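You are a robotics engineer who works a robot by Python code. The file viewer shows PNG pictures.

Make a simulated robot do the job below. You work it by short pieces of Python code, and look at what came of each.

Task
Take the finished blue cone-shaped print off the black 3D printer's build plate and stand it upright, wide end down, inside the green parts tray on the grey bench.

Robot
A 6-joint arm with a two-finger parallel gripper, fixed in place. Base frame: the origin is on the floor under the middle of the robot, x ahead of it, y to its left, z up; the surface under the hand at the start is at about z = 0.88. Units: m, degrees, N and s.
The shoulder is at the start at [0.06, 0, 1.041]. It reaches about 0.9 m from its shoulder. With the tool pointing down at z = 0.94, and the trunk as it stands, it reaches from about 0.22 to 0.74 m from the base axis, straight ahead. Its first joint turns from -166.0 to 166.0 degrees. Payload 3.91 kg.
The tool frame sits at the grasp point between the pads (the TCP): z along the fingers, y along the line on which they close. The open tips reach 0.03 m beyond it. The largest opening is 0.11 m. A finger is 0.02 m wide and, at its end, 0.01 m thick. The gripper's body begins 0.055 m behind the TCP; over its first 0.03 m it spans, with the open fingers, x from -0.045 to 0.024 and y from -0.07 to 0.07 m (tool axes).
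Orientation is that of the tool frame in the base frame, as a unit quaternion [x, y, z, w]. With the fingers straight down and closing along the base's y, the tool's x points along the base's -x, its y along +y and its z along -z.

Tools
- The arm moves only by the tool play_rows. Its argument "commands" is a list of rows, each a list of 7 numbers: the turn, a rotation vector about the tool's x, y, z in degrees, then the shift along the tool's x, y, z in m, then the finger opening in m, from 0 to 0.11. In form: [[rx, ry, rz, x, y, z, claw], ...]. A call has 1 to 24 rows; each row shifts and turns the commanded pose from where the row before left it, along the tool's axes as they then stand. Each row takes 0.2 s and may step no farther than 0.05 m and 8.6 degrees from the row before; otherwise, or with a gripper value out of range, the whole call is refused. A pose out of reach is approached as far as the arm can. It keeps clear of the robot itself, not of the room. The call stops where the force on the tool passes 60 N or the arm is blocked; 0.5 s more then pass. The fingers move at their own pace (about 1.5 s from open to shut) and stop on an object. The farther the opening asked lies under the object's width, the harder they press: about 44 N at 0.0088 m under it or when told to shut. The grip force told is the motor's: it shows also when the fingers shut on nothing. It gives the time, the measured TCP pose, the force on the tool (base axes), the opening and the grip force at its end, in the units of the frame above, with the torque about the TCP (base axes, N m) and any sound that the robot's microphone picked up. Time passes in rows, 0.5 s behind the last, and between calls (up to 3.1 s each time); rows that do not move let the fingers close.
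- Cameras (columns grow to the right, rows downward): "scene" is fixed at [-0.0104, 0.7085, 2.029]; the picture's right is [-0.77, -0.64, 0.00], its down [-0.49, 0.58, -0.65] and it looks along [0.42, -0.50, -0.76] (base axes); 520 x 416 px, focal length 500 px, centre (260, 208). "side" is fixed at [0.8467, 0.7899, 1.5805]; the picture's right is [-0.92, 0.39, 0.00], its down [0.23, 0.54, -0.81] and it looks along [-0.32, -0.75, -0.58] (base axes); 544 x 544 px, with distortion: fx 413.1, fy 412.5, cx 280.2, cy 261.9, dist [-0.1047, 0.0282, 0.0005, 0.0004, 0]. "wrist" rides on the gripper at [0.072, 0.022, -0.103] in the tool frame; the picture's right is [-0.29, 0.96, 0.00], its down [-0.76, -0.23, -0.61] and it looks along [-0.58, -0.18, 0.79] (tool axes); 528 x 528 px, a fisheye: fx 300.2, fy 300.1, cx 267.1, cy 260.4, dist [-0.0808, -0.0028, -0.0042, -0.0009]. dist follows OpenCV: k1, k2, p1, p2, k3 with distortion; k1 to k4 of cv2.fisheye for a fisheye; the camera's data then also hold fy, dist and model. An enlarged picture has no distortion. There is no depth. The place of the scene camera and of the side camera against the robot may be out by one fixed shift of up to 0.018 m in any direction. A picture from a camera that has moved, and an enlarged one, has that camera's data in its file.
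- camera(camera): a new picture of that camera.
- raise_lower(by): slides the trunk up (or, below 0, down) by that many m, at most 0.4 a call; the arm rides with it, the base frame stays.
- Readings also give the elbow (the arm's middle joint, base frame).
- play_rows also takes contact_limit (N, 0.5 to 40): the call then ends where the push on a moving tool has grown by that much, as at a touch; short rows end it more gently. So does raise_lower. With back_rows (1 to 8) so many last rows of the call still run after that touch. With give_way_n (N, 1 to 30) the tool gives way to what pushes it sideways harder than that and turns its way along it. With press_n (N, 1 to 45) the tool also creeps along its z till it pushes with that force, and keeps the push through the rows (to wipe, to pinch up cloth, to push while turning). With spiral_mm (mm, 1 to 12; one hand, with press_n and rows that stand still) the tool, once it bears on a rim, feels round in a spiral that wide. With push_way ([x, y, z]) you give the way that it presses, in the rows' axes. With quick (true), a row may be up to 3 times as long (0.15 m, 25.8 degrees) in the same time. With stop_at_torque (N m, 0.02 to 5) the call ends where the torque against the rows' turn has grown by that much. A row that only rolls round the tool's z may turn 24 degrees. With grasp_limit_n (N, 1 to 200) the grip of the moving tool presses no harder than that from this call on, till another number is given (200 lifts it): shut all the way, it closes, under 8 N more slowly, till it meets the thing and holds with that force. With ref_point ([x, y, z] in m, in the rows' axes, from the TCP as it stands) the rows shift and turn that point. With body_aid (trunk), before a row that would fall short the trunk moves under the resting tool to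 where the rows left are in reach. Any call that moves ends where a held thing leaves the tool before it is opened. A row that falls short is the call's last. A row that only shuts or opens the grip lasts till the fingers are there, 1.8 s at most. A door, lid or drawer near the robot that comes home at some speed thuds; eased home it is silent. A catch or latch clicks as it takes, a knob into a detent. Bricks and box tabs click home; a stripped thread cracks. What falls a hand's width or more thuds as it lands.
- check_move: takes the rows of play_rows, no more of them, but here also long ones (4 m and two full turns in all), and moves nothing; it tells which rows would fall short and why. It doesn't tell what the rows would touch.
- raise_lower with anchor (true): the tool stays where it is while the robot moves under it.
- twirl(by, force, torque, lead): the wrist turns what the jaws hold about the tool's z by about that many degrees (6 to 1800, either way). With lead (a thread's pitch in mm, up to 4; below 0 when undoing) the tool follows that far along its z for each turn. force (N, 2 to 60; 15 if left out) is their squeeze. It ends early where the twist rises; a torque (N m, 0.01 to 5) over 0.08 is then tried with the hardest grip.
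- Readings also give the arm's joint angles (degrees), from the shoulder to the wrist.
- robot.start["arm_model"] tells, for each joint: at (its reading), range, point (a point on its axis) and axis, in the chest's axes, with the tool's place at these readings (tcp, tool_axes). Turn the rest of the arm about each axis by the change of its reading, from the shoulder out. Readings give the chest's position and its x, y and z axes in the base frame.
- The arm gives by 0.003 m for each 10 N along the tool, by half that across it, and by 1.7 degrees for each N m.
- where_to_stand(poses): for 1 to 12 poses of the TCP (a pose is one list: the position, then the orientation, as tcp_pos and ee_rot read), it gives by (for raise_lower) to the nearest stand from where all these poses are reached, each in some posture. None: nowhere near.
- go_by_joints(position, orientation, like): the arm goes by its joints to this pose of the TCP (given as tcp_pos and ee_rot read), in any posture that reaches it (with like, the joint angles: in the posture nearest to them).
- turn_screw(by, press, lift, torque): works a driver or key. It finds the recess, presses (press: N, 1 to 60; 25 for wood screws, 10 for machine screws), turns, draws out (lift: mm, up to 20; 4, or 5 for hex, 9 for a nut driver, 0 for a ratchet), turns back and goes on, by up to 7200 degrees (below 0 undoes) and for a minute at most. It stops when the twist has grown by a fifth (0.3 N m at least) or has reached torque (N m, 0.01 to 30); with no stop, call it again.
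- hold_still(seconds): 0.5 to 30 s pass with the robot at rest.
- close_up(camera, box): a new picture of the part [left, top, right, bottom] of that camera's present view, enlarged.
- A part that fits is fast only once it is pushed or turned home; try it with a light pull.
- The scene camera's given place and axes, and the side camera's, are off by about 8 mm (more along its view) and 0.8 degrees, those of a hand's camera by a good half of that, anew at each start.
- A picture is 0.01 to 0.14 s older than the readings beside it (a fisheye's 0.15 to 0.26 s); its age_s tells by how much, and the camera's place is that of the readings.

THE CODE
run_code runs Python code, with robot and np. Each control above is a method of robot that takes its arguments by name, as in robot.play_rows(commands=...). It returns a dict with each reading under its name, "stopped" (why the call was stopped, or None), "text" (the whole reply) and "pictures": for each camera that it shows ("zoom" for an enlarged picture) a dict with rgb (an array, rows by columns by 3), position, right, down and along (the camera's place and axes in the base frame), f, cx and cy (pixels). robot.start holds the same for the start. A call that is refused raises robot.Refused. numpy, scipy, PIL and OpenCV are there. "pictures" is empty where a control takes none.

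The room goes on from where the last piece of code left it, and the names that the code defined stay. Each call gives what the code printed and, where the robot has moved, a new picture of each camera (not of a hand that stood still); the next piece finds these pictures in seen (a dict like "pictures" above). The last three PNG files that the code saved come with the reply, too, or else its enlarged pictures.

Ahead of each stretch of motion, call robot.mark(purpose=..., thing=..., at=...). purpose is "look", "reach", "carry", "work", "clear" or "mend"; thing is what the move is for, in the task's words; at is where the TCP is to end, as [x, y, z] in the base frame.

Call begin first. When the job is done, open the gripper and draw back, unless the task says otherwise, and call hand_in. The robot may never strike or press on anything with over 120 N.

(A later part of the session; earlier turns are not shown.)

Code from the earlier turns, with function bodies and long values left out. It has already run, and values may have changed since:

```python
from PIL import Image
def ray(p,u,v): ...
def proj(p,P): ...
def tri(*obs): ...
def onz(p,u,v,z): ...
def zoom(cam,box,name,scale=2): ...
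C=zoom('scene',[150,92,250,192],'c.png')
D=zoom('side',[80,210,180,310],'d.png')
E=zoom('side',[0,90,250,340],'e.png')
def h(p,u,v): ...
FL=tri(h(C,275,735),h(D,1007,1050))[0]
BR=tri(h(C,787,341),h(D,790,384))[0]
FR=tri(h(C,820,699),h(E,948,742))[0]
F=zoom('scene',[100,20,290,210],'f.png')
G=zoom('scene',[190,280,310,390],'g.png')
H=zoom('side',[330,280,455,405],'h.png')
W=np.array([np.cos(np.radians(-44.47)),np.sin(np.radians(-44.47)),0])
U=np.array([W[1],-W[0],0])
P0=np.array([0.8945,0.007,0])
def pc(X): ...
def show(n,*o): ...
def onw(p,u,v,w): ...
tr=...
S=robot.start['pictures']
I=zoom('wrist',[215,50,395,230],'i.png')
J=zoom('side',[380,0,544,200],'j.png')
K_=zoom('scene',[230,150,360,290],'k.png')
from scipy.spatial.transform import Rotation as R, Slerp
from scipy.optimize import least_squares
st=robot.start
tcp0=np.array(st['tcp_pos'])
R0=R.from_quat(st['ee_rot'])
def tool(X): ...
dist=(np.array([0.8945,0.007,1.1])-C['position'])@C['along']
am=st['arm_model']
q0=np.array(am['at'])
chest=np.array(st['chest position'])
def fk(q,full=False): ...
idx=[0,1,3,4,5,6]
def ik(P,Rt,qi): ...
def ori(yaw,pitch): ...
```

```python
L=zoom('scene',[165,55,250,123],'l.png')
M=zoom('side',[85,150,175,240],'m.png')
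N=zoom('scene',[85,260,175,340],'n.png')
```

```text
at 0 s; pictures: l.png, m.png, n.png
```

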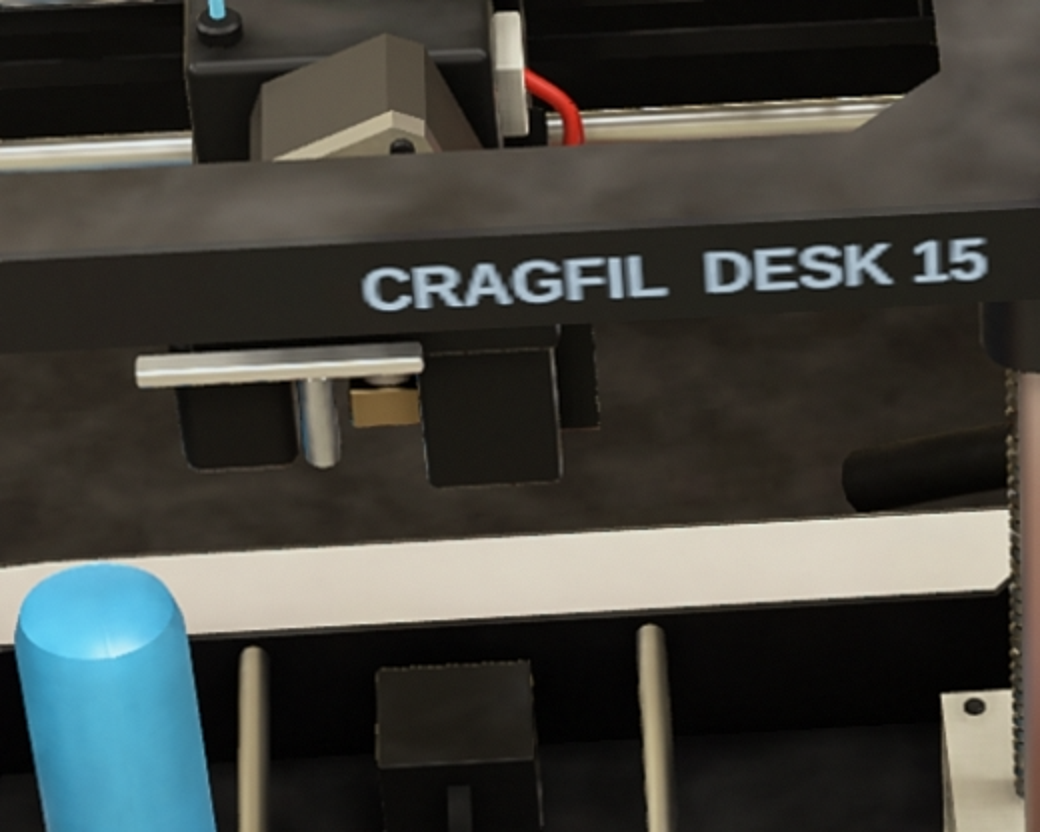

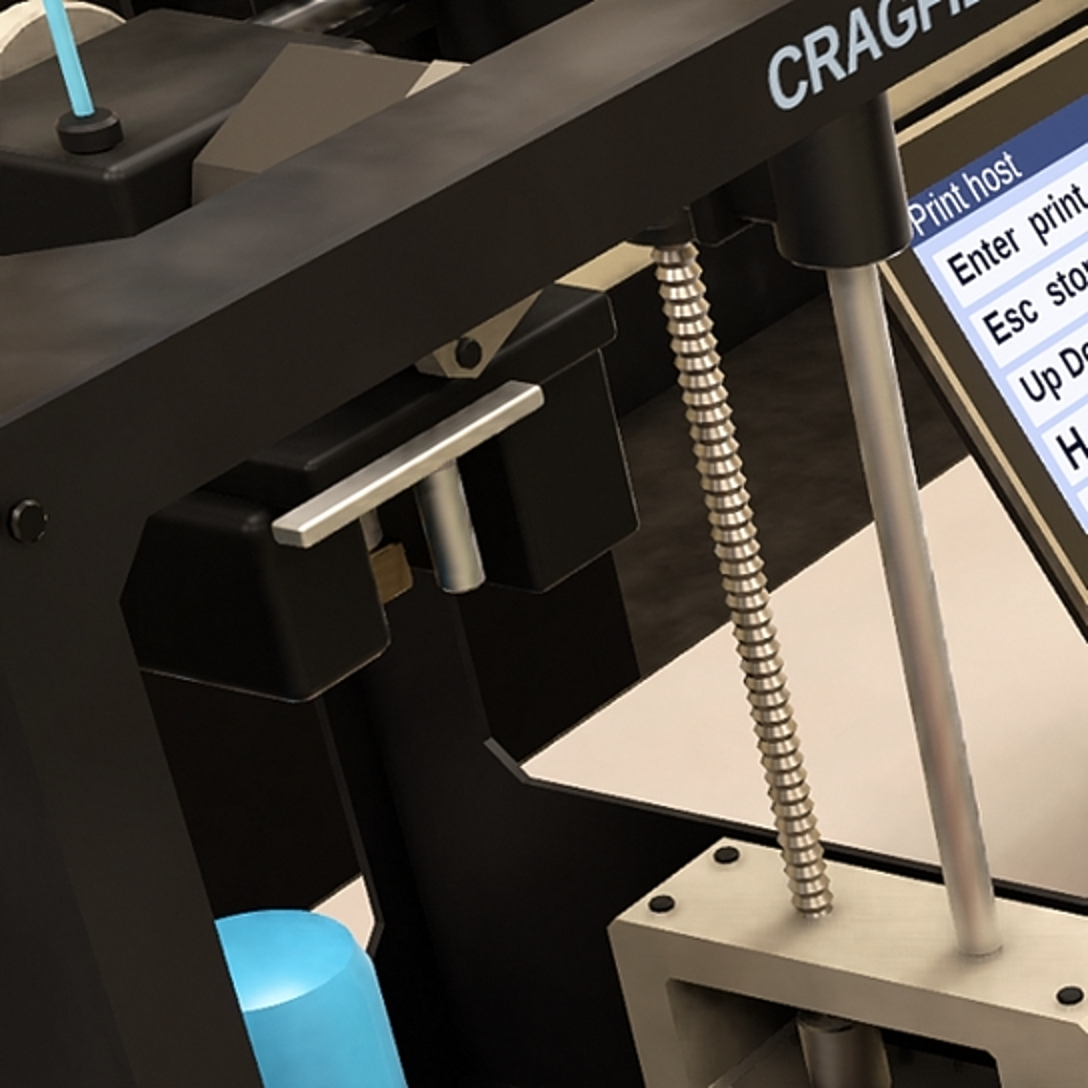

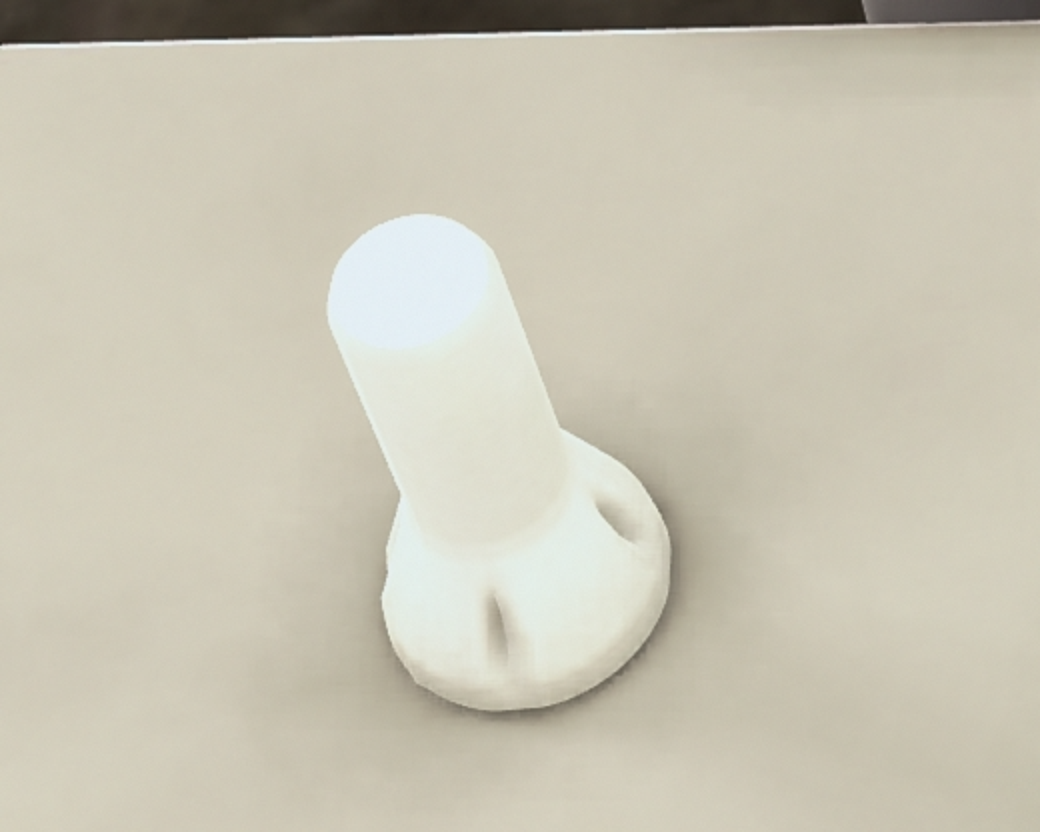

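```python
show('fanL bl',h(L,192,468),h(M,308,699));show('fanL br',h(L,297,460),h(M,387,648))
show('fanR bl',h(L,432,486),h(M,542,590));show('fanR br',h(L,562,479),h(M,638,528));show('probe',h(L,322,458),h(M,462,582))
show('left block',(C,175/2,440/2),(C,175/2+.01,440/2)) if 0 else print('left block',pc(onz(*h(C,176,438),1.033)),pc(onz(*h(C,187,202),1.033)),'rod',pc(onz(*h(C,120,358),1.033)))
OFF=np.array([0.0055,0,0.007])
def boxpts(a,b,s=0.005):
    g=[np.linspace(a[i],b[i],max(2,int(np.ceil((b[i]-a[i])/s))+1)) for i in range(3)]
    X=np.stack(np.meshgrid(*g),-1).reshape(-1,3)
    return X[(np.isclose(X,a)|np.isclose(X,b)).any(1)]
def sph(c,r,n=300):
    i=np.arange(n)+.5;ph=np.arccos(1-2*i/n);th=np.pi*(1+5**.5)*i
    return np.array(c)+r*np.stack([np.cos(th)*np.sin(ph),np.sin(th)*np.sin(ph),np.cos(ph)],1)
def hand(g):
    return {'f+':boxpts([-.011,g/2,-.055],[.011,g/2+.016,.03]),'f-':boxpts([-.011,-g/2-.016,-.055],[.011,-g/2,.03]),
     'body':boxpts([-.024,-.065,-.105],[.024,.065,-.052]),'box':boxpts([-.045,-.02,-.1],[-.02,.02,-.055]),
     'flange':np.array([[.04*np.cos(a),.04*np.sin(a),z] for a in np.linspace(0,6.28,40) for z in np.linspace(-.2,-.1,15)]),
     'wrist':sph([0,0,-.205],.052),'cam':sph([.08,.025,-.116],.022)}
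obs={'postL':([-.105,-.085,.93],[-.079,-.06,1.31]),'wallL':([-.19,-.085,.93],[-.098,.2,1.31]),'postR':([.225,-.085,.93],[.245,-.05,1.31]),
 'top':([-.1,-.085,1.288],[.245,-.03,1.31]),'Tbar':([.016,-.018,1.225],[.082,0,1.3]),'probe':([.05,-.015,1.2],[.061,-.004,1.23]),
 'head':([.026,.0,1.19],[.115,.08,1.3]),'bed':([-.035,-.162,.99],[.172,.042,1.016]),'blockL':([-.1,-.02,.95],[-.058,.11,1.034]),'rodL':([-.095,.0,1.0],[-.07,.08,1.3])}
def clear(P,Rt,g):
    out=[]
    for n,X in hand(g).items():
        Y=Rt.apply(X)+P-OFF-P0;Y=np.stack([Y@U,Y@W,Y[:,2]],1)
        for m,(a,b) in obs.items():
            out.append((round(float(np.linalg.norm(np.maximum(np.maximum(np.array(a)-Y,Y-np.array(b)),0),axis=1).min()),3),n,m))
    return sorted(out)
trT=np.array(tr)+[0.005,0.004,0.007]
rim=np.concatenate([np.linspace(trT[i],trT[(i+1)%4],60) for i in range(4)])
wall=np.concatenate([rim-[0,0,d] for d in np.arange(0,.07,.005)])
from scipy.spatial import cKDTree
wt=cKDTree(wall);TC=trT.mean(0)
def clearT(P,Rt,g): return sorted((round(float(wt.query(Rt.apply(X)+P)[0].min()),3),n) for n,X in hand(g).items())
for yaw in (-12,-20):
  for pit in (15,20,25):
    for z in (1.11,1.125):
      P=np.array([.896,.008,z]);q,e=ik(P+[0,0,.012],ori(yaw,pit),[-5,70,0,30,-50,30,50])
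      print(yaw,pit,z,q.round(0),clear(P,ori(yaw,pit),.075)[:2],clear(P+[0,0,.012],ori(yaw,pit),.04)[:1])
for yaw in (-35,-20,0,28):
  for pit in (15,20,25):
    for z in (1.11,1.125):
      P=np.array([TC[0],TC[1],z-1.02+.885]);q,e=ik(P,ori(yaw,pit),[-50,40,0,100,-110,70,50])
      print(yaw,pit,z,q.round(0),round(e,3),clearT(P,ori(yaw,pit),.075)[:3])
```

```text
fanL bl [ 0.8778 -0.0127  1.1942] uwz [0.0258 0.0019 1.1942] [0.0014, 0.0014]
fanL br [ 0.8636 -0.0313  1.1924] uwz [0.049  0.0048 1.1924] [0.0015, 0.0015]
fanR bl [ 0.8355 -0.0454  1.1912] uwz [ 0.0787 -0.0054  1.1912] [0.0011, 0.0011]
fanR br [ 0.8161 -0.0669  1.1902] uwz [ 0.1077 -0.0042  1.1902] [0.0011, 0.0011]
probe [ 0.8483 -0.0255  1.2043] uwz [ 0.0556 -0.0102  1.2043] [0.0008, 0.0008]
left block [-0.0582 -0.0176  1.033 ] [-0.0586  0.1131  1.033 ] rod [-0.0797  0.0271  1.033 ]
-12 15 1.11 [ -4.  63.   0.  32. -56.  19.  59.] [(0.011, 'f+', 'rodL'), (0.018, 'cam', 'bed')] [(0.025, 'f+', 'rodL')]
-12 15 1.125 [ -4.  63.   0.  30. -52.  20.  54.] [(0.011, 'f+', 'rodL'), (0.029, 'box', 'probe')] [(0.02, 'box', 'probe')]
-12 20 1.11 [ -4.  64.   0.  27. -39.  25.  42.] [(0.011, 'f+', 'rodL'), (0.03, 'cam', 'bed')] [(0.025, 'f+', 'rodL')]
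-12 20 1.125 [ -4.  64.   0.  25. -36.  26.  39.] [(0.011, 'f+', 'rodL'), (0.025, 'box', 'probe')] [(0.017, 'box', 'probe')]
-12 25 1.11 [ -4.  65.   0.  22. -28.  32.  31.] [(0.011, 'f+', 'rodL'), (0.03, 'box', 'head')] [(0.022, 'box', 'head')]
-12 25 1.125 [ -4.  65.   0.  19. -27.  34.  29.] [(0.011, 'f+', 'rodL'), (0.02, 'box', 'head')] [(0.014, 'body', 'head')]
-20 15 1.11 [ -7.  66.   0.  27. -63.  29.  67.] [(0.01, 'f+', 'rodL'), (0.018, 'cam', 'bed')] [(0.026, 'f+', 'rodL')]
-20 15 1.125 [ -7.  65.   0.  25. -60.  30.  63.] [(0.01, 'f+', 'rodL'), (0.033, 'box', 'probe')] [(0.025, 'box', 'probe')]
-20 20 1.11 [ -6.  67.   0.  22. -49.  34.  54.] [(0.01, 'f+', 'rodL'), (0.03, 'cam', 'bed')] [(0.026, 'f+', 'rodL')]
-20 20 1.125 [ -6.  66.   0.  20. -47.  35.  50.] [(0.01, 'f+', 'rodL'), (0.029, 'box', 'probe')] [(0.022, 'box', 'probe')]
-20 25 1.11 [ -6.  68.   0.  16. -38.  40.  43.] [(0.01, 'f+', 'rodL'), (0.033, 'box', 'head')] [(0.026, 'box', 'head')]
-20 25 1.125 [ -6.  69.   0.  13. -37.  42.  40.] [(0.01, 'f+', 'rodL'), (0.025, 'box', 'head')] [(0.019, 'body', 'head')]
-35 15 1.11 [-71.  48.   0.  92. -68.  88. 142.] 0.0 [(0.016, 'body'), (0.024, 'flange'), (0.025, 'f-')]
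-35 15 1.125 [-71.  46.   0.  92. -68.  89. 141.] 0.0 [(0.031, 'body'), (0.032, 'f-'), (0.036, 'flange')]
-35 20 1.11 [-70.  46.   0.  93. -66.  85. 140.] 0.0 [(0.021, 'body'), (0.025, 'f-'), (0.03, 'f+')]
-35 20 1.125 [-70.  44.   0.  93. -65.  86. 138.] 0.0 [(0.032, 'f-'), (0.036, 'body'), (0.041, 'cam')]
-35 25 1.11 [-69.  44.   0.  93. -63.  81. 138.] 0.0 [(0.026, 'body'), (0.026, 'f-'), (0.033, 'f+')]
-35 25 1.125 [-69.  42.   0.  93. -62.  82. 136.] 0.0 [(0.032, 'f-'), (0.041, 'body'), (0.041, 'f+')]
-20 15 1.11 [-72.  44.   0. 103. -80.  79. 146.] 0.0 [(0.015, 'flange'), (0.016, 'body'), (0.017, 'f-')]
-20 15 1.125 [-72.  42.   0. 103. -79.  79. 144.] 0.0 [(0.023, 'cam'), (0.027, 'f-'), (0.029, 'flange')]
-20 20 1.11 [-71.  41.   0. 103. -77.  75. 143.] 0.0 [(0.018, 'f-'), (0.021, 'body'), (0.024, 'flange')]
-20 20 1.125 [-71.  39.   0. 103. -76.  75. 140.] 0.0 [(0.026, 'cam'), (0.026, 'f-'), (0.036, 'body')]
-20 25 1.11 [-70.  39.   0. 103. -74.  71. 139.] 0.0 [(0.018, 'f-'), (0.026, 'body'), (0.028, 'cam')]
-20 25 1.125 [-70.  37.   0. 103. -73.  72. 137.] 0.0 [(0.025, 'f-'), (0.031, 'cam'), (0.041, 'body')]
0 15 1.11 [ -70.   39.    0.  116. -101.   68.  154.] 0.0 [(0.0, 'cam'), (0.013, 'f-'), (0.014, 'flange')]
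0 15 1.125 [ -70.   36.    0.  116. -100.   68.  151.] 0.0 [(0.001, 'cam'), (0.024, 'f-'), (0.029, 'flange')]
0 20 1.11 [-70.  36.   0. 115. -98.  63. 150.] 0.0 [(0.001, 'cam'), (0.013, 'f-'), (0.021, 'body')]
0 20 1.125 [-70.  33.   0. 115. -97.  62. 147.] 0.0 [(0.002, 'cam'), (0.023, 'f-'), (0.036, 'body')]
0 25 1.11 [-68.  33.   0. 115. -94.  58. 144.] 0.0 [(0.003, 'cam'), (0.013, 'f-'), (0.026, 'body')]
0 25 1.125 [-68.  31.   0. 115. -92.  58. 141.] 0.0 [(0.007, 'cam'), (0.022, 'f-'), (0.037, 'f+')]
28 15 1.11 [ -58.   35.    0.  129. -146.   61.  171.] 0.0 [(0.015, 'cam'), (0.017, 'body'), (0.018, 'f-')]
28 15 1.125 [ -58.   31.    0.  129. -145.   58.  168.] 0.0 [(0.015, 'cam'), (0.027, 'f-'), (0.028, 'f+')]
28 20 1.11 [ -58.   31.    0.  128. -144.   52.  167.] 0.0 [(0.017, 'f-'), (0.018, 'f+'), (0.019, 'cam')]
28 20 1.125 [ -58.   28.    0.  128. -142.   50.  164.] 0.0 [(0.02, 'cam'), (0.026, 'f+'), (0.026, 'f-')]
28 25 1.11 [ -57.   28.    0.  127. -141.   44.  163.] 0.0 [(0.017, 'f+'), (0.017, 'f-'), (0.022, 'cam')]
28 25 1.125 [ -57.   25.    0.  127. -138.   41.  159.] 0.0 [(0.024, 'f-'), (0.025, 'cam'), (0.025, 'f+')]
at 0 s; pictures: none, as the robot has not moved
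```

```python
def rows_from(P,Rc,poses):
    rows=[]
    for p,r,g in poses:
        rows.append([*np.degrees((Rc.inv()*r).as_rotvec()),*Rc.inv().apply(p-P),g]);P,Rc=p,r
    return [[float(x) for x in r] for r in rows]
def bez(cp,s):
    cp=[np.array(c,float) for c in cp]
    while len(cp)>1: cp=[a*(1-s)+b*s for a,b in zip(cp,cp[1:])]
    return cp[0]
def ease(n,k=3):
    v=np.minimum(1,np.minimum(np.arange(1,n+1),np.arange(n,0,-1))/k);return np.cumsum(v)/v.sum()
def audit(poses,q):
    for p,r,g in poses:
        q,e=ik(p,r,q);print(p.round(3),q[idx].round(0),round(e,3),clear(p,r,g)[0])
    return q
Rg=ori(-15,20);Pg=np.array([.896,.008,1.12]);dh=np.array([np.cos(np.radians(-15)),np.sin(np.radians(-15)),0])
Ppre=Pg-0.085*dh+[0,0,.012]
cp=[tcp0,[.45,.22,1.29],Ppre-0.17*dh+[0,0,.025],Ppre]
path1=[(bez(cp,s),ori(bez([0,-25,-25,-15],s),bez([90,65,35,20],s)),0.11-0.04*min(1,s*1.5)) for s in ease(18)]
path2=[(Ppre+(Pg-Ppre)*s,Rg,.07) for s in ease(4,2)]+[(Pg+[0.004,0,.014],Rg,.07)]
qq=audit(path1+path2,q0)
rows=rows_from(tcp0,R0,path1+path2)
print(np.max([np.linalg.norm(r[:3]) for r in rows]),np.max([np.linalg.norm(r[3:6]) for r in rows]))
print(robot.check_move(commands=rows)['text'])
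```

```text
[0.315 0.254 1.304] [-46.  10.  57.  -1. 112.  47.] 0.0 (0.447, 'body', 'postR')
[0.333 0.248 1.301] [-44.  10.  57.  -4. 109.  47.] 0.0 (0.433, 'body', 'postR')
[0.362 0.238 1.294] [-42.  11.  59.  -8. 105.  48.] 0.0 (0.408, 'f-', 'postR')
[0.392 0.226 1.286] [-40.  11.  60. -11.  99.  49.] 0.0 (0.38, 'f-', 'postR')
[0.423 0.212 1.275] [-38.  12.  62. -15.  94.  49.] 0.0 (0.349, 'f-', 'postR')
[0.454 0.197 1.263] [-35.  12.  65. -19.  88.  50.] 0.0 (0.317, 'f-', 'postR')
[0.487 0.18  1.25 ] [-33.  14.  67. -23.  81.  51.] 0.0 (0.284, 'f-', 'postR')
[0.519 0.163 1.236] [-30.  15.  69. -26.  74.  52.] 0.0 (0.25, 'f-', 'postR')
[0.552 0.146 1.222] [-27.  18.  70. -30.  67.  53.] 0.0 (0.217, 'f-', 'postR')
[0.586 0.129 1.208] [-25.  20.  71. -34.  60.  55.] 0.0 (0.185, 'f-', 'postR')
[0.619 0.111 1.194] [-22.  23.  71. -39.  54.  58.] 0.0 (0.156, 'f-', 'postR')
[0.652 0.095 1.18 ] [-19.  27.  71. -44.  47.  61.] 0.0 (0.132, 'f-', 'postR')
[0.686 0.079 1.167] [-17.  31.  69. -49.  41.  64.] 0.0 (0.115, 'f-', 'postR')
[0.718 0.064 1.156] [-14.  35.  67. -55.  36.  67.] 0.0 (0.108, 'f-', 'bed')
[0.751 0.051 1.146] [-12.  39.  64. -61.  31.  71.] 0.0 (0.096, 'body', 'postR')
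[0.783 0.039 1.138] [-10.  44.  60. -66.  27.  74.] 0.0 (0.08, 'f+', 'postL')
[0.804 0.033 1.134] [ -9.  47.  56. -68.  24.  75.] 0.0 (0.068, 'f+', 'postL')
[0.814 0.03  1.132] [ -8.  48.  54. -69.  23.  76.] 0.0 (0.063, 'f+', 'postL')
[0.828 0.026 1.13 ] [ -8.  51.  51. -65.  23.  72.] 0.0 (0.056, 'f+', 'postL')
[0.855 0.019 1.126] [ -6.  56.  42. -58.  24.  63.] 0.0 (0.046, 'cam', 'bed')
[0.882 0.012 1.122] [ -6.  61.  32. -49.  26.  53.] 0.0 (0.023, 'f+', 'rodL')
[0.896 0.008 1.12 ] [ -5.  65.  26. -44.  28.  48.] 0.0 (0.012, 'f+', 'rodL')
[0.9   0.008 1.134] [ -5.  66.  22. -40.  30.  43.] 0.0 (0.009, 'f+', 'rodL')
6.165454214238873 0.04021802991456321
every row is in reach
at 0 s; pictures: scene, wrist, side
```

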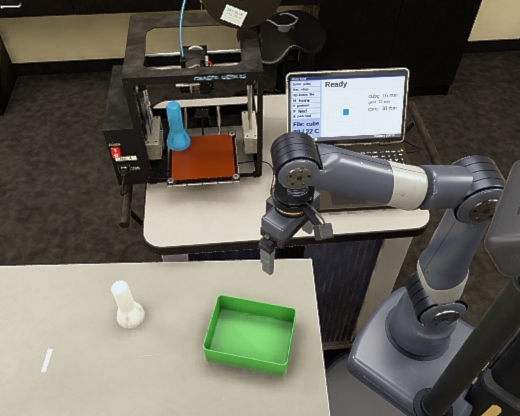

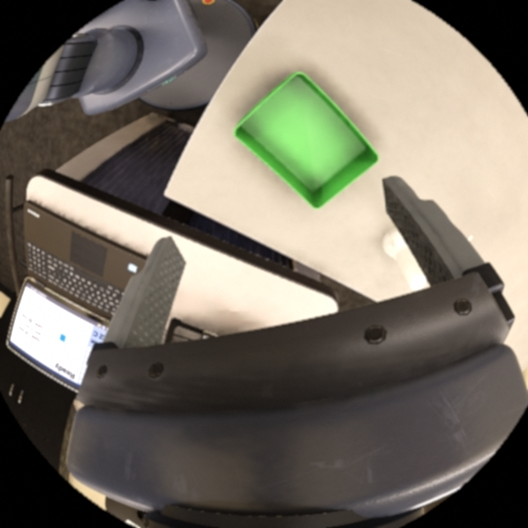

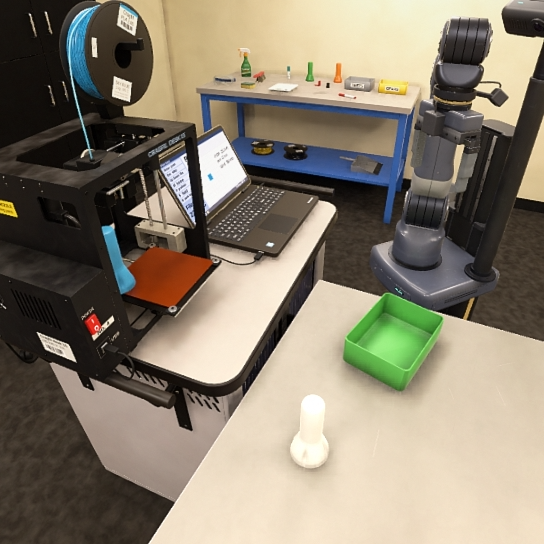

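```python
robot.mark(purpose='reach',thing='blue cone-shaped print',at=[float(x) for x in Pg])
r=robot.play_rows(commands=rows_from(tcp0,R0,path1));print(r['text'])
a1=zoom('scene',[150,85,260,173],'a1.png')
b1=zoom('side',[85,195,205,315],'b1.png')
w1=robot.camera(camera='wrist')['pictures']['wrist']
Image.fromarray(w1['rgb']).resize((1056,1056),Image.BICUBIC).save('w1.png')
```

```text
time_s: 4.8
tcp_pos: [0.8124, 0.0276, 1.1311]
ee_rot: [0.108, 0.811, -0.074, 0.57]
force: [0.2, 1.0, 0.0]
ft_torque: [0.01, -0.02, 0.0]
finger_gap: 0.0695
gripper_force: 0.0
joint angles: [-7.8, 48.0, 0.0, 55.2, -70.0, 22.9, 76.8]
elbow: [0.3082, 0.032, 1.3081]
joints allow a turn about the tool's z of: [90.0, -250.0]
trunk travel left (down, up): [-0.481, 0.109]
chest position: [0.0009, 0.0004, 1.041]
chest axes: [[1.0, 0.0, -0.0012], [0.0, 1.0, -0.0006], [0.0012, 0.0006, 1.0]]
at 5 s; pictures: scene, wrist, side, a1.png, b1.png, w1.png
```

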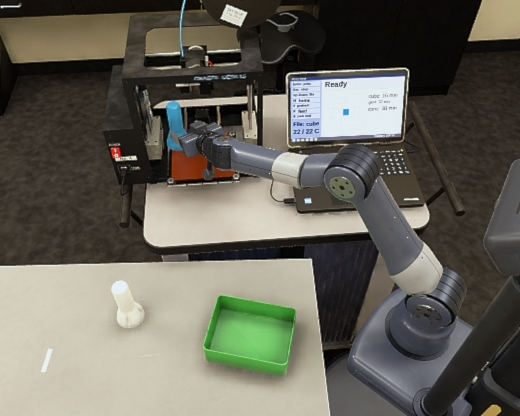

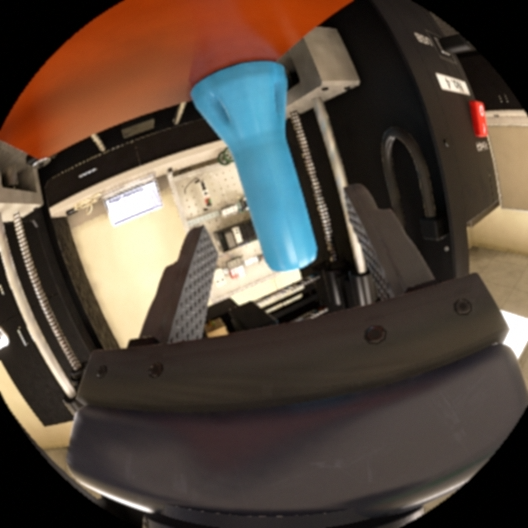

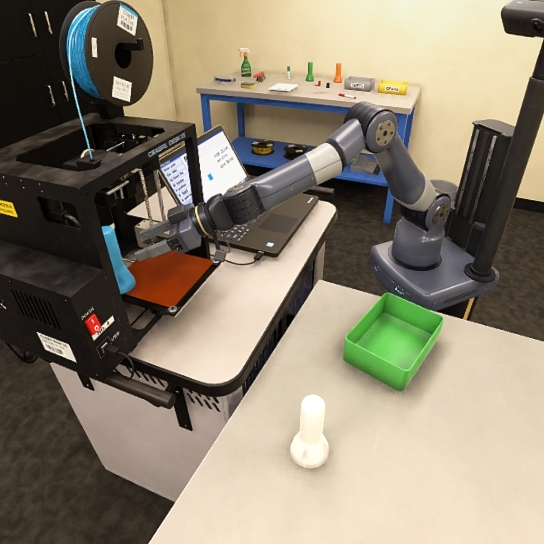

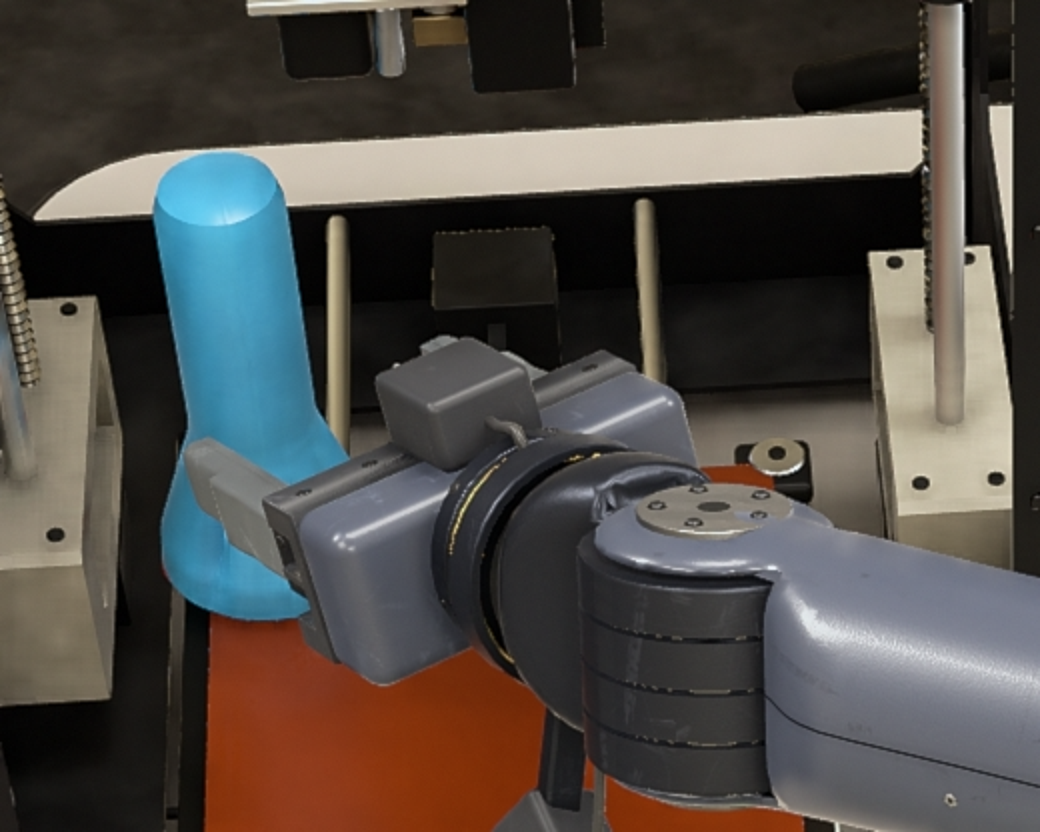

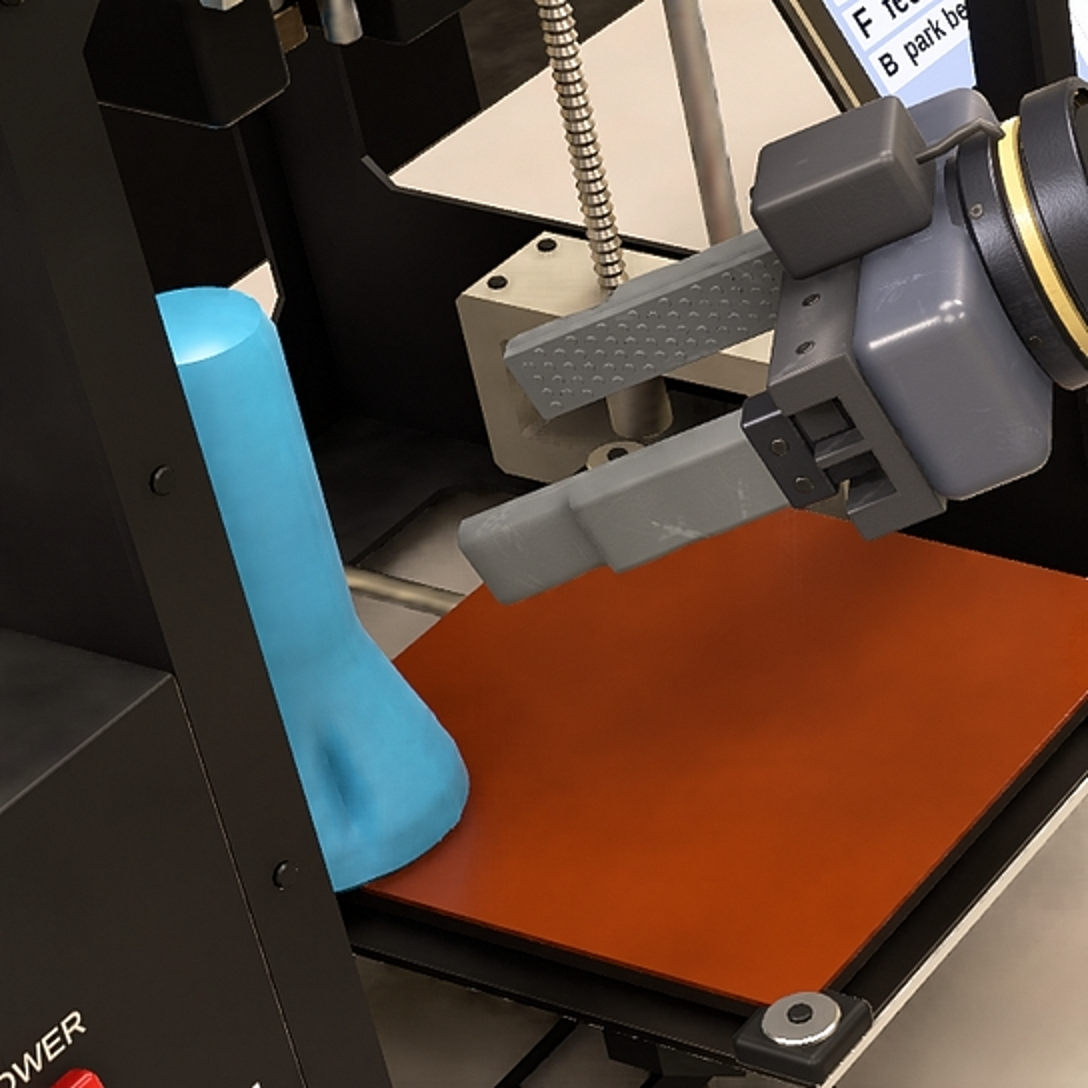

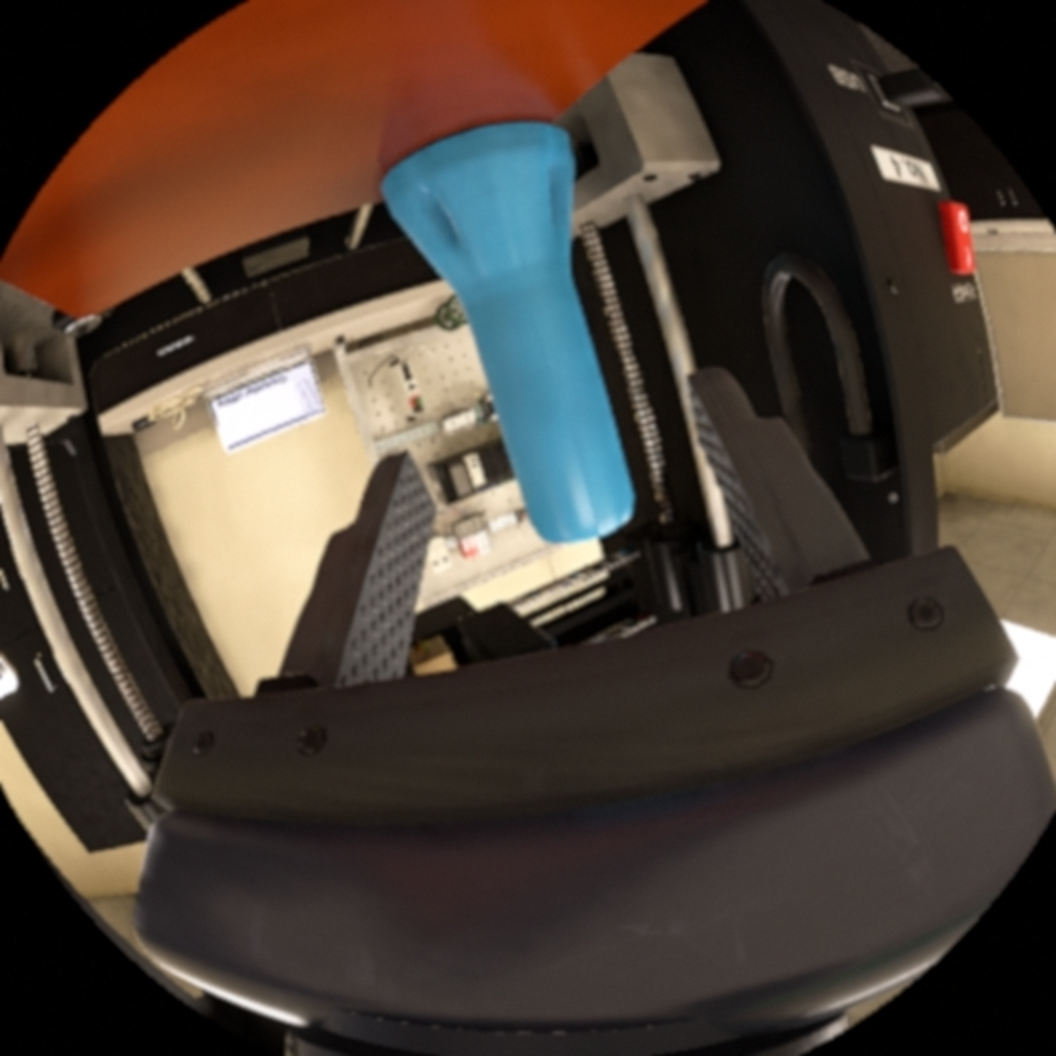

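```python
P1=np.array(r['tcp_pos']);R1=R.from_quat(r['ee_rot'])
def tl(X): return R1.inv().apply(X-P1).round(4)
for n,a,b in [('tip top outer',(184,448),(459,535)),('screw out',(305,493),(805,347)),('screw in',(369,464),(811,299)),('corner',(347,541),(917,320))]:
    X,e=tri(h(a1,*a),h(b1,*b));print(n,X,tl(X),tl(X+OFF),e)
g=.0695/2
tips=np.array([[.01,g,.03],[-.01,g,.03],[.01,-g,.03],[-.01,-g,.03],[-.01,g+.008,.03],[.01,g+.008,.03]])
print('wrist',proj(w1,R1.apply(tips)+P1)*2+.5)
print('side',proj(b1,R1.apply(tips)+P1-OFF)*2+.5)
print('scene',proj(a1,R1.apply(tips)+P1-OFF)*2+.5)
# stem edges in the wrist picture
for (l,rr) in [((492,390),(600,360)),((512,460),(620,430)),((384,185),(574,160))]:
    o,d1=ray(*h(w1,*l));o,d2=ray(*h(w1,*rr))
    a_1,a_2=np.arctan2(d1[1],d1[0]),np.arctan2(d2[1],d2[0]);am_=(a_1+a_2)/2
    dd=(0.9-o[0])/np.cos(am_);print('y at x=.9',o[1]+dd*np.sin(am_),'dia',2*dd*np.sin((a_2-a_1)/2),np.degrees(am_))
print(proj(w1,[[.9-.018*.93,.007+.018*.37,1.163],[.9-.033*.93,.007+.033*.37,1.02]])*2)
```

```text
tip top outer [0.8503 0.0683 1.1246] [-0.0026  0.0491  0.0267] [-0.011   0.0506  0.0294] [0.0005, 0.0005]
screw out [0.7711 0.0899 1.1669] [-0.0145  0.0496 -0.0648] [-0.0229  0.051  -0.0622] [0.0006, 0.0006]
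screw in [0.7659 0.0705 1.1673] [-0.015   0.0295 -0.065 ] [-0.0233  0.0309 -0.0623] [0.0006, 0.0006]
corner [0.7466 0.0975 1.1708] [-0.0095  0.0505 -0.0903] [-0.0179  0.052  -0.0876] [0.0009, 0.0009]
wrist [[665.59903789 370.7464966 ]
 [679.77232786 438.93302205]
 [400.79896047 442.0167676 ]
 [429.61853332 501.77110607]
 [708.74155417 432.13008341]
 [696.52129605 363.7732868 ]]
side [[514.66380116 564.07865583]
 [467.40640603 498.5656641 ]
 [552.36764527 404.1631524 ]
 [508.64721807 340.70252791]
 [462.29367014 518.13638743]
 [509.99432054 583.88359513]]
scene [[251.91900216 493.57868615]
 [232.58218249 431.68030906]
 [457.45850722 404.95261322]
 [440.05023659 343.5291212 ]
 [208.19513299 442.04213267]
 [227.76252189 503.99465938]]
y at x=.9 0.0036786287130563394 dia 0.039647048127434824 -20.781973027316855
y at x=.9 0.003653431111147659 dia 0.04033374315489609 -20.788314287161334
y at x=.9 0.001742446961013347 dia 0.06858559882893375 -21.267676094558375
[[599.38846505 529.14436295]
 [479.05644617 121.3976075 ]]
at 5 s; pictures: none, as the robot has not moved
```

```python
def ontool(p,u,v,ax,val):
    o,d=ray(p,u,v);o=R1.inv().apply(o-P1);d=R1.inv().apply(d);return (o+d*(val-o[ax])/d[ax]).round(4)
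print([ontool(*h(a1,*a),0,-.0147) for a in [(305,493),(369,464),(590,367)]])
print('box',[ontool(*h(a1,*a),0,-.036) for a in [(377,378),(465,338)]])
print('wrist screws',[ontool(*h(w1,*a),0,.024) for a in [(925,612),(750,667),(311,739),(203,742)]])
print('wrist tips',[ontool(*h(w1,*a),2,.03) for a in [(690,377),(407,452)]])
print('print top in tool (raw)',tl(np.array([0.8945,0.007,1.113])))
```

```text
[array([-0.0147,  0.0491, -0.0639]), array([-0.0147,  0.0286, -0.0631]), array([-0.0147, -0.0428, -0.0622])]
box [array([-0.036 ,  0.0186, -0.061 ]), array([-0.036 , -0.0101, -0.0594])]
wrist screws [array([ 0.024 ,  0.0487, -0.0684]), array([ 0.024 ,  0.028 , -0.0684]), array([ 0.024 , -0.0216, -0.0686]), array([ 0.024 , -0.0416, -0.0686])]
wrist tips [array([0.0069, 0.0405, 0.03  ]), array([ 0.0067, -0.0344,  0.03  ])]
print top in tool (raw) [-0.0117  0.0014  0.0858]
at 5 s; pictures: none, as the robot has not moved
```

```python
Pg=np.array([.895,.0026,1.12])
path2=[(P1+(Pg-P1)*s,Rg,.07) for s in ease(6,2)]
print(clear(Pg+[0,.004,0],Rg,.07)[:3])
robot.mark(purpose='reach',thing='blue cone-shaped print',at=[float(x) for x in Pg])
rows=rows_from(P1,R1,path2)+[[0,0,0,0,0,0,.07],[0,0,0,0,0,0,0.0]]
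r=robot.play_rows(commands=rows,grasp_limit_n=35);print(r['text'])
a2=zoom('scene',[150,85,260,173],'a2.png')
b2=zoom('side',[85,185,205,305],'b2.png')
```

```text
[(0.014, 'f+', 'rodL'), (0.029, 'box', 'probe'), (0.03, 'box', 'head')]
time_s: 7.7
tcp_pos: [0.8954, 0.0025, 1.1204]
ee_rot: [0.107, 0.813, -0.076, 0.567]
force: [0.3, -0.5, -0.5]
mean force: [-0.15, 0.08, -0.06]
ft_torque: [-0.02, -0.05, -0.03]
finger_gap: 0.0374
gripper_force: 31.4
joint angles: [-4.5, 64.2, 0.0, 26.7, -43.7, 27.1, 47.2]
elbow: [0.3738, 0.026, 1.2279]
joints allow a turn about the tool's z of: [120.0, -220.0]
trunk travel left (down, up): [-0.481, 0.109]
chest position: [0.0012, 0.0003, 1.041]
chest axes: [[1.0, 0.0, -0.0014], [0.0, 1.0, -0.0006], [0.0014, 0.0006, 1.0]]
at 8 s; pictures: scene, wrist, side, a2.png, b2.png
```

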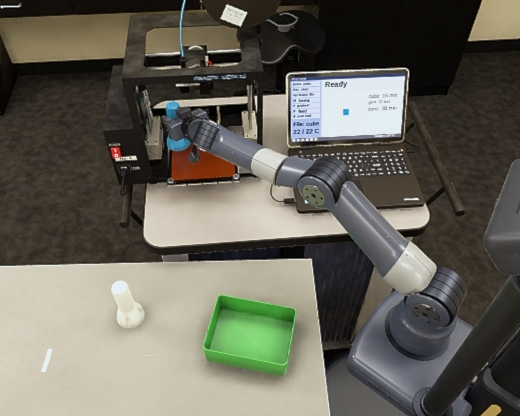

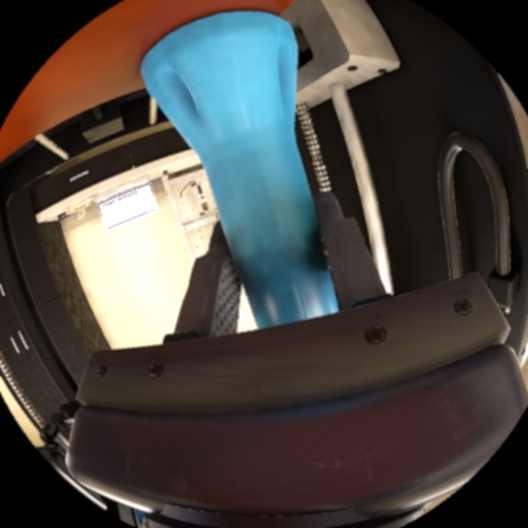

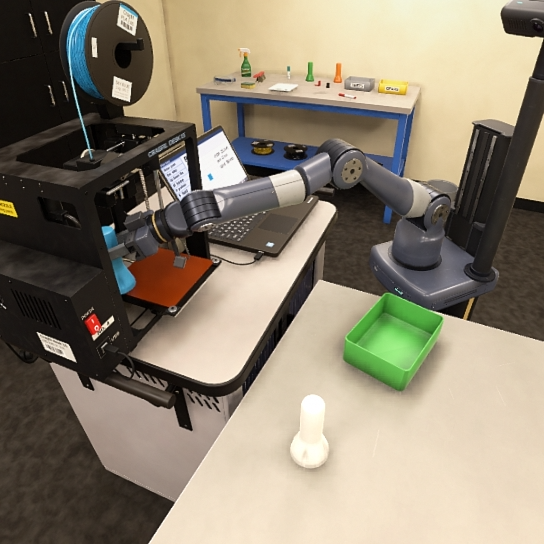

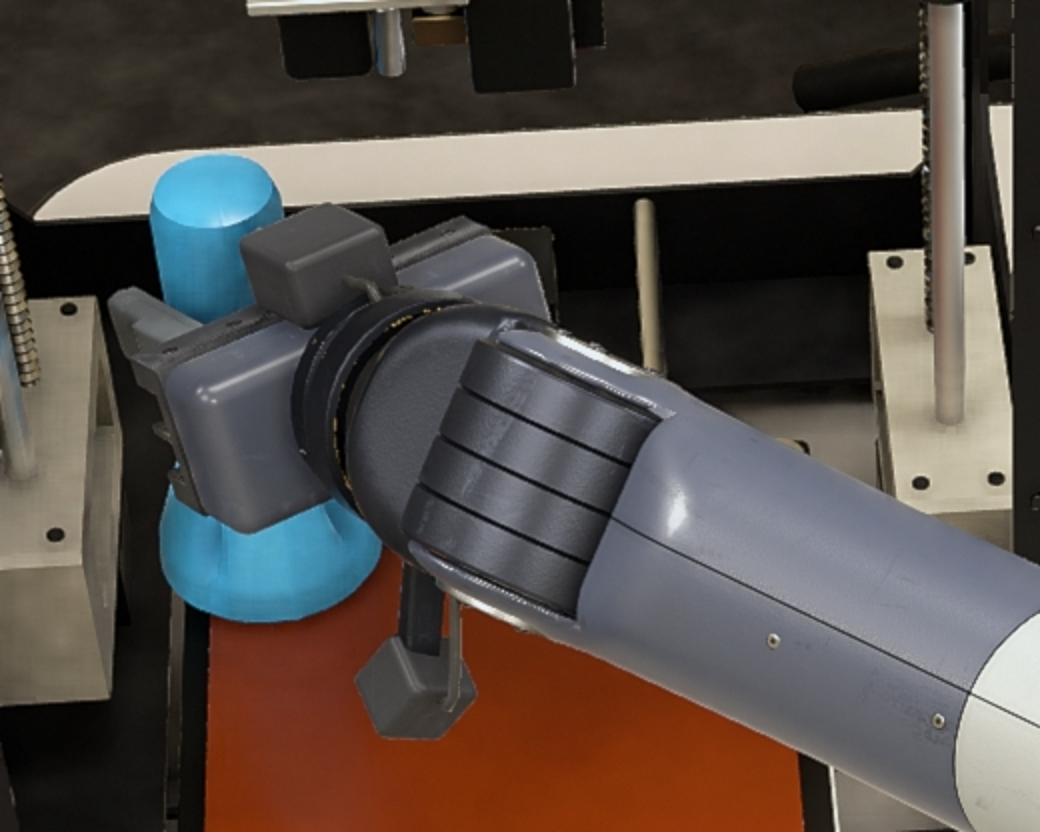

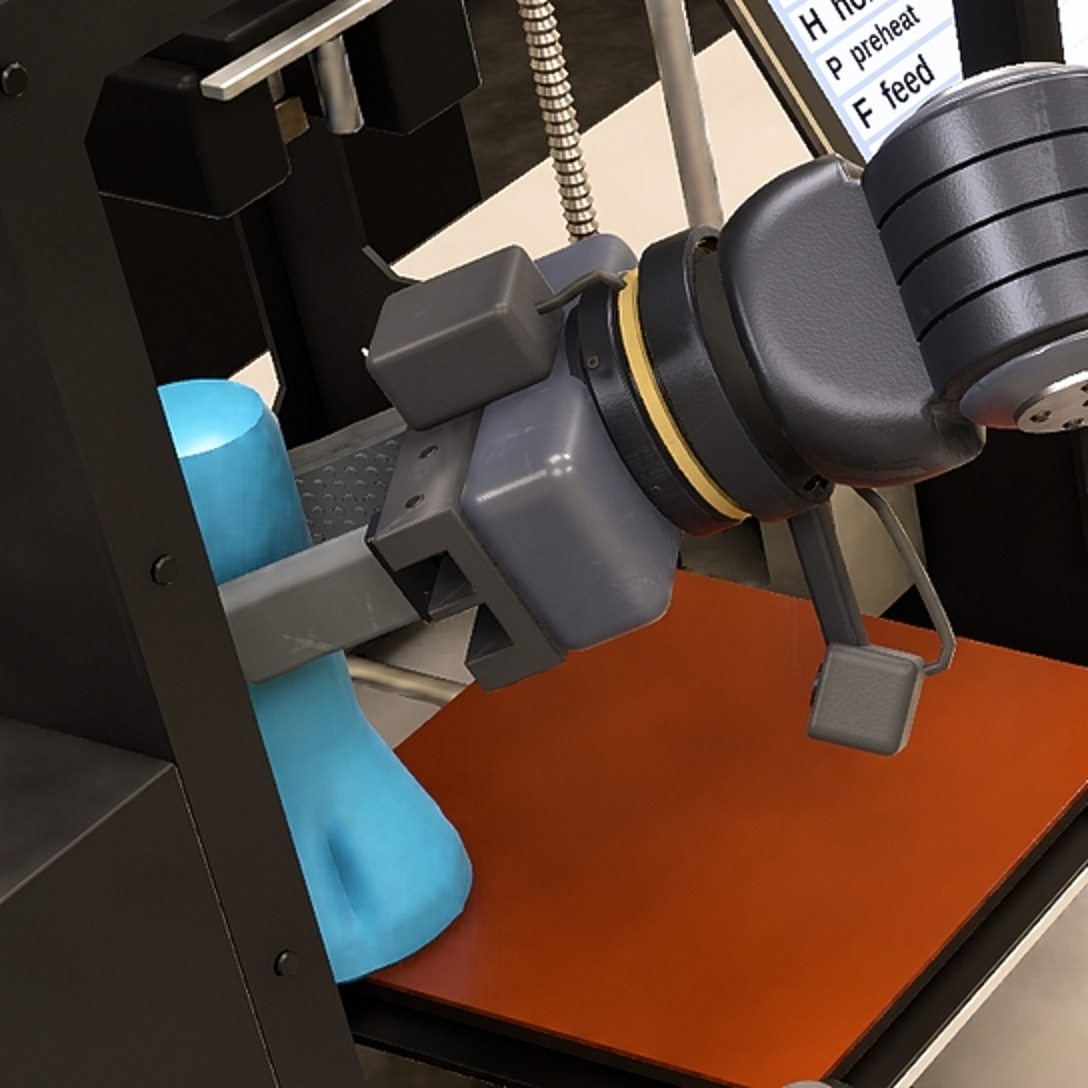

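```python
P2=np.array(r['tcp_pos']);R2=R.from_quat(r['ee_rot']);q2=np.array(r['joint angles'])
wg=seen['wrist']
Pl=P2+[0,0,.014]-0.003*dh
Rt=ori(-33,20);dt=np.array([np.cos(np.radians(-33)),np.sin(np.radians(-33)),0])
Pplace=np.array([TC[0],TC[1],0.985])-0.003*dt;print(Pplace)
Pab=Pplace+[0,0,.022]
def carry(Pl):
    cp=[Pl,Pl-0.2*dh+[0,0.02,.005],[.56,.17,1.17],[Pab[0],Pab[1],1.17],[Pab[0],Pab[1],1.13],Pab]
    ss=np.linspace(0,1,500);X=np.array([bez(cp,s) for s in ss]);Lc=np.r_[0,np.cumsum(np.linalg.norm(np.diff(X,axis=0),axis=1))]
    out=[]
    for f in ease(24,4):
        s=np.interp(f*Lc[-1],Lc,ss);t=min(1,f/.85);t=t*t*(3-2*t)
        out.append((bez(cp,s),ori(-15-18*t,20),0.0))
    return out
path3=carry(Pl)
prof=[(0,.035),(.012,.035),(.03,.028),(.05,.021),(.1,.021),(.143,.02)]
PR=np.array([[rr*np.cos(a),rr*np.sin(a),z-.1] for z,rr in prof for a in np.linspace(0,6.28,36)])+0.003*dh
q=q2
for p,rr,g in path3:
    q,e=ik(p,rr,q);Y=PR+p-OFF-P0;Y=np.stack([Y@U,Y@W,Y[:,2]],1)
    c=sorted((round(float(np.linalg.norm(np.maximum(np.maximum(np.array(a)-Y,Y-np.array(b)),0),axis=1).min()),3),m) for m,(a,b) in obs.items())
    print(p.round(3),q[idx].round(0),clear(p,rr,.04)[0],c[:2],round(wt.query(PR+p)[0].min(),3),clearT(p,rr,.04)[0])
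rows=rows_from(P2,R2,[(Pl,Rg,0)]+path3[1:-1]+[(Pplace-[0,0,.01],Rt,0)])
print(max(np.linalg.norm(x[3:6]) for x in rows_from(Pl,Rg,path3)))
print(robot.check_move(commands=rows)['text'])
print(clearT(Pplace,Rt,.07))
print('pole',onz(S['side'],482,275,.87),[onz(S['scene'],450,335,z) for z in (1.1,1.2,1.3)])
```

```text
[0.36390899 0.30540892 0.985     ]
[0.885 0.006 1.135] [ -5.  61.  30. -45.  27.  49.] (0.021, 'box', 'probe') [(0.012, 'bed'), (0.019, 'head')] 0.465 (0.353, 'wrist')
[0.869 0.012 1.135] [ -6.  58.  36. -51.  26.  55.] (0.034, 'box', 'probe') [(0.012, 'bed'), (0.02, 'head')] 0.449 (0.342, 'wrist')
[0.846 0.022 1.136] [ -7.  54.  44. -58.  25.  64.] (0.057, 'body', 'head') [(0.013, 'bed'), (0.032, 'head')] 0.426 (0.326, 'cam')
[0.815 0.035 1.138] [ -9.  49.  53. -68.  25.  74.] (0.069, 'f-', 'head') [(0.015, 'bed'), (0.051, 'probe')] 0.394 (0.298, 'cam')
[0.784 0.049 1.14 ] [-11.  44.  60. -75.  27.  83.] (0.085, 'f+', 'postL') [(0.017, 'bed'), (0.078, 'probe')] 0.363 (0.271, 'cam')
[0.754 0.064 1.142] [-14.  40.  67. -79.  30.  89.] (0.099, 'f+', 'bed') [(0.019, 'bed'), (0.109, 'probe')] 0.332 (0.245, 'cam')
[0.724 0.079 1.145] [-16.  37.  72. -82.  34.  94.] (0.101, 'f+', 'bed') [(0.022, 'bed'), (0.127, 'top')] 0.301 (0.221, 'cam')
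[0.695 0.095 1.147] [-20.  34.  76. -83.  38.  97.] (0.104, 'f-', 'bed') [(0.026, 'bed'), (0.145, 'top')] 0.271 (0.2, 'cam')
[0.666 0.112 1.149] [-23.  31.  80. -83.  42. 100.] (0.114, 'f-', 'bed') [(0.049, 'bed'), (0.168, 'top')] 0.242 (0.181, 'cam')
[0.636 0.128 1.151] [-27.  29.  83. -83.  47. 102.] (0.131, 'f-', 'bed') [(0.079, 'bed'), (0.191, 'postR')] 0.213 (0.166, 'cam')
[0.608 0.146 1.153] [-31.  27.  86. -82.  52. 104.] (0.154, 'f-', 'bed') [(0.11, 'bed'), (0.214, 'postR')] 0.186 (0.155, 'cam')
[0.579 0.163 1.154] [-36.  25.  88. -80.  57. 105.] (0.18, 'f-', 'bed') [(0.142, 'bed'), (0.24, 'postR')] 0.161 (0.149, 'cam')
[0.551 0.181 1.155] [-40.  24.  89. -79.  63. 107.] (0.208, 'f-', 'bed') [(0.175, 'bed'), (0.268, 'postR')] 0.139 (0.147, 'cam')
[0.522 0.199 1.154] [-45.  24.  90. -77.  68. 108.] (0.237, 'f-', 'bed') [(0.207, 'bed'), (0.297, 'postR')] 0.121 (0.15, 'cam')
[0.494 0.218 1.153] [-50.  24.  90. -75.  73. 110.] (0.266, 'f-', 'bed') [(0.24, 'bed'), (0.327, 'postR')] 0.107 (0.157, 'cam')
[0.466 0.236 1.15 ] [-54.  24.  90. -73.  78. 112.] (0.296, 'f-', 'bed') [(0.272, 'bed'), (0.357, 'postR')] 0.099 (0.149, 'cam')
[0.439 0.255 1.144] [-59.  25.  90. -71.  83. 114.] (0.325, 'f-', 'bed') [(0.304, 'bed'), (0.388, 'postR')] 0.093 (0.138, 'cam')
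[0.412 0.272 1.134] [-63.  26.  90. -69.  86. 117.] (0.352, 'f-', 'bed') [(0.335, 'bed'), (0.418, 'postR')] 0.083 (0.128, 'cam')
[0.388 0.289 1.117] [-67.  29.  90. -68.  89. 120.] (0.374, 'f-', 'bed') [(0.363, 'bed'), (0.445, 'postR')] 0.067 (0.115, 'cam')
[0.372 0.3   1.09 ] [-70.  32.  91. -66.  89. 125.] (0.388, 'f-', 'bed') [(0.382, 'bed'), (0.464, 'postR')] 0.048 (0.097, 'cam')
[0.365 0.304 1.057] [-71.  35.  92. -66.  88. 130.] (0.391, 'f-', 'bed') [(0.391, 'bed'), (0.471, 'postR')] 0.035 (0.074, 'cam')
[0.364 0.305 1.032] [-71.  38.  93. -66.  87. 133.] (0.392, 'f-', 'bed') [(0.395, 'bed'), (0.473, 'postR')] 0.035 (0.058, 'cam')
[0.364 0.305 1.015] [-71.  40.  93. -66.  86. 135.] (0.392, 'f-', 'bed') [(0.398, 'bed'), (0.473, 'postR')] 0.035 (0.049, 'cam')
[0.364 0.305 1.007] [-71.  41.  94. -66.  85. 136.] (0.392, 'f-', 'bed') [(0.4, 'bed'), (0.473, 'postR')] 0.035 (0.046, 'cam')
0.03363351665159082
every row is in reach
[(0.031, 'body'), (0.031, 'f-'), (0.039, 'f+'), (0.04, 'flange'), (0.042, 'cam'), (0.076, 'box'), (0.095, 'wrist')]
pole [-0.0524  0.1716  0.87  ] [array([-0.0083,  0.1124,  1.1   ]), array([-0.0086,  0.1765,  1.2   ]), array([-0.0088,  0.2407,  1.3   ])]
at 8 s; pictures: scene, wrist, side
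```

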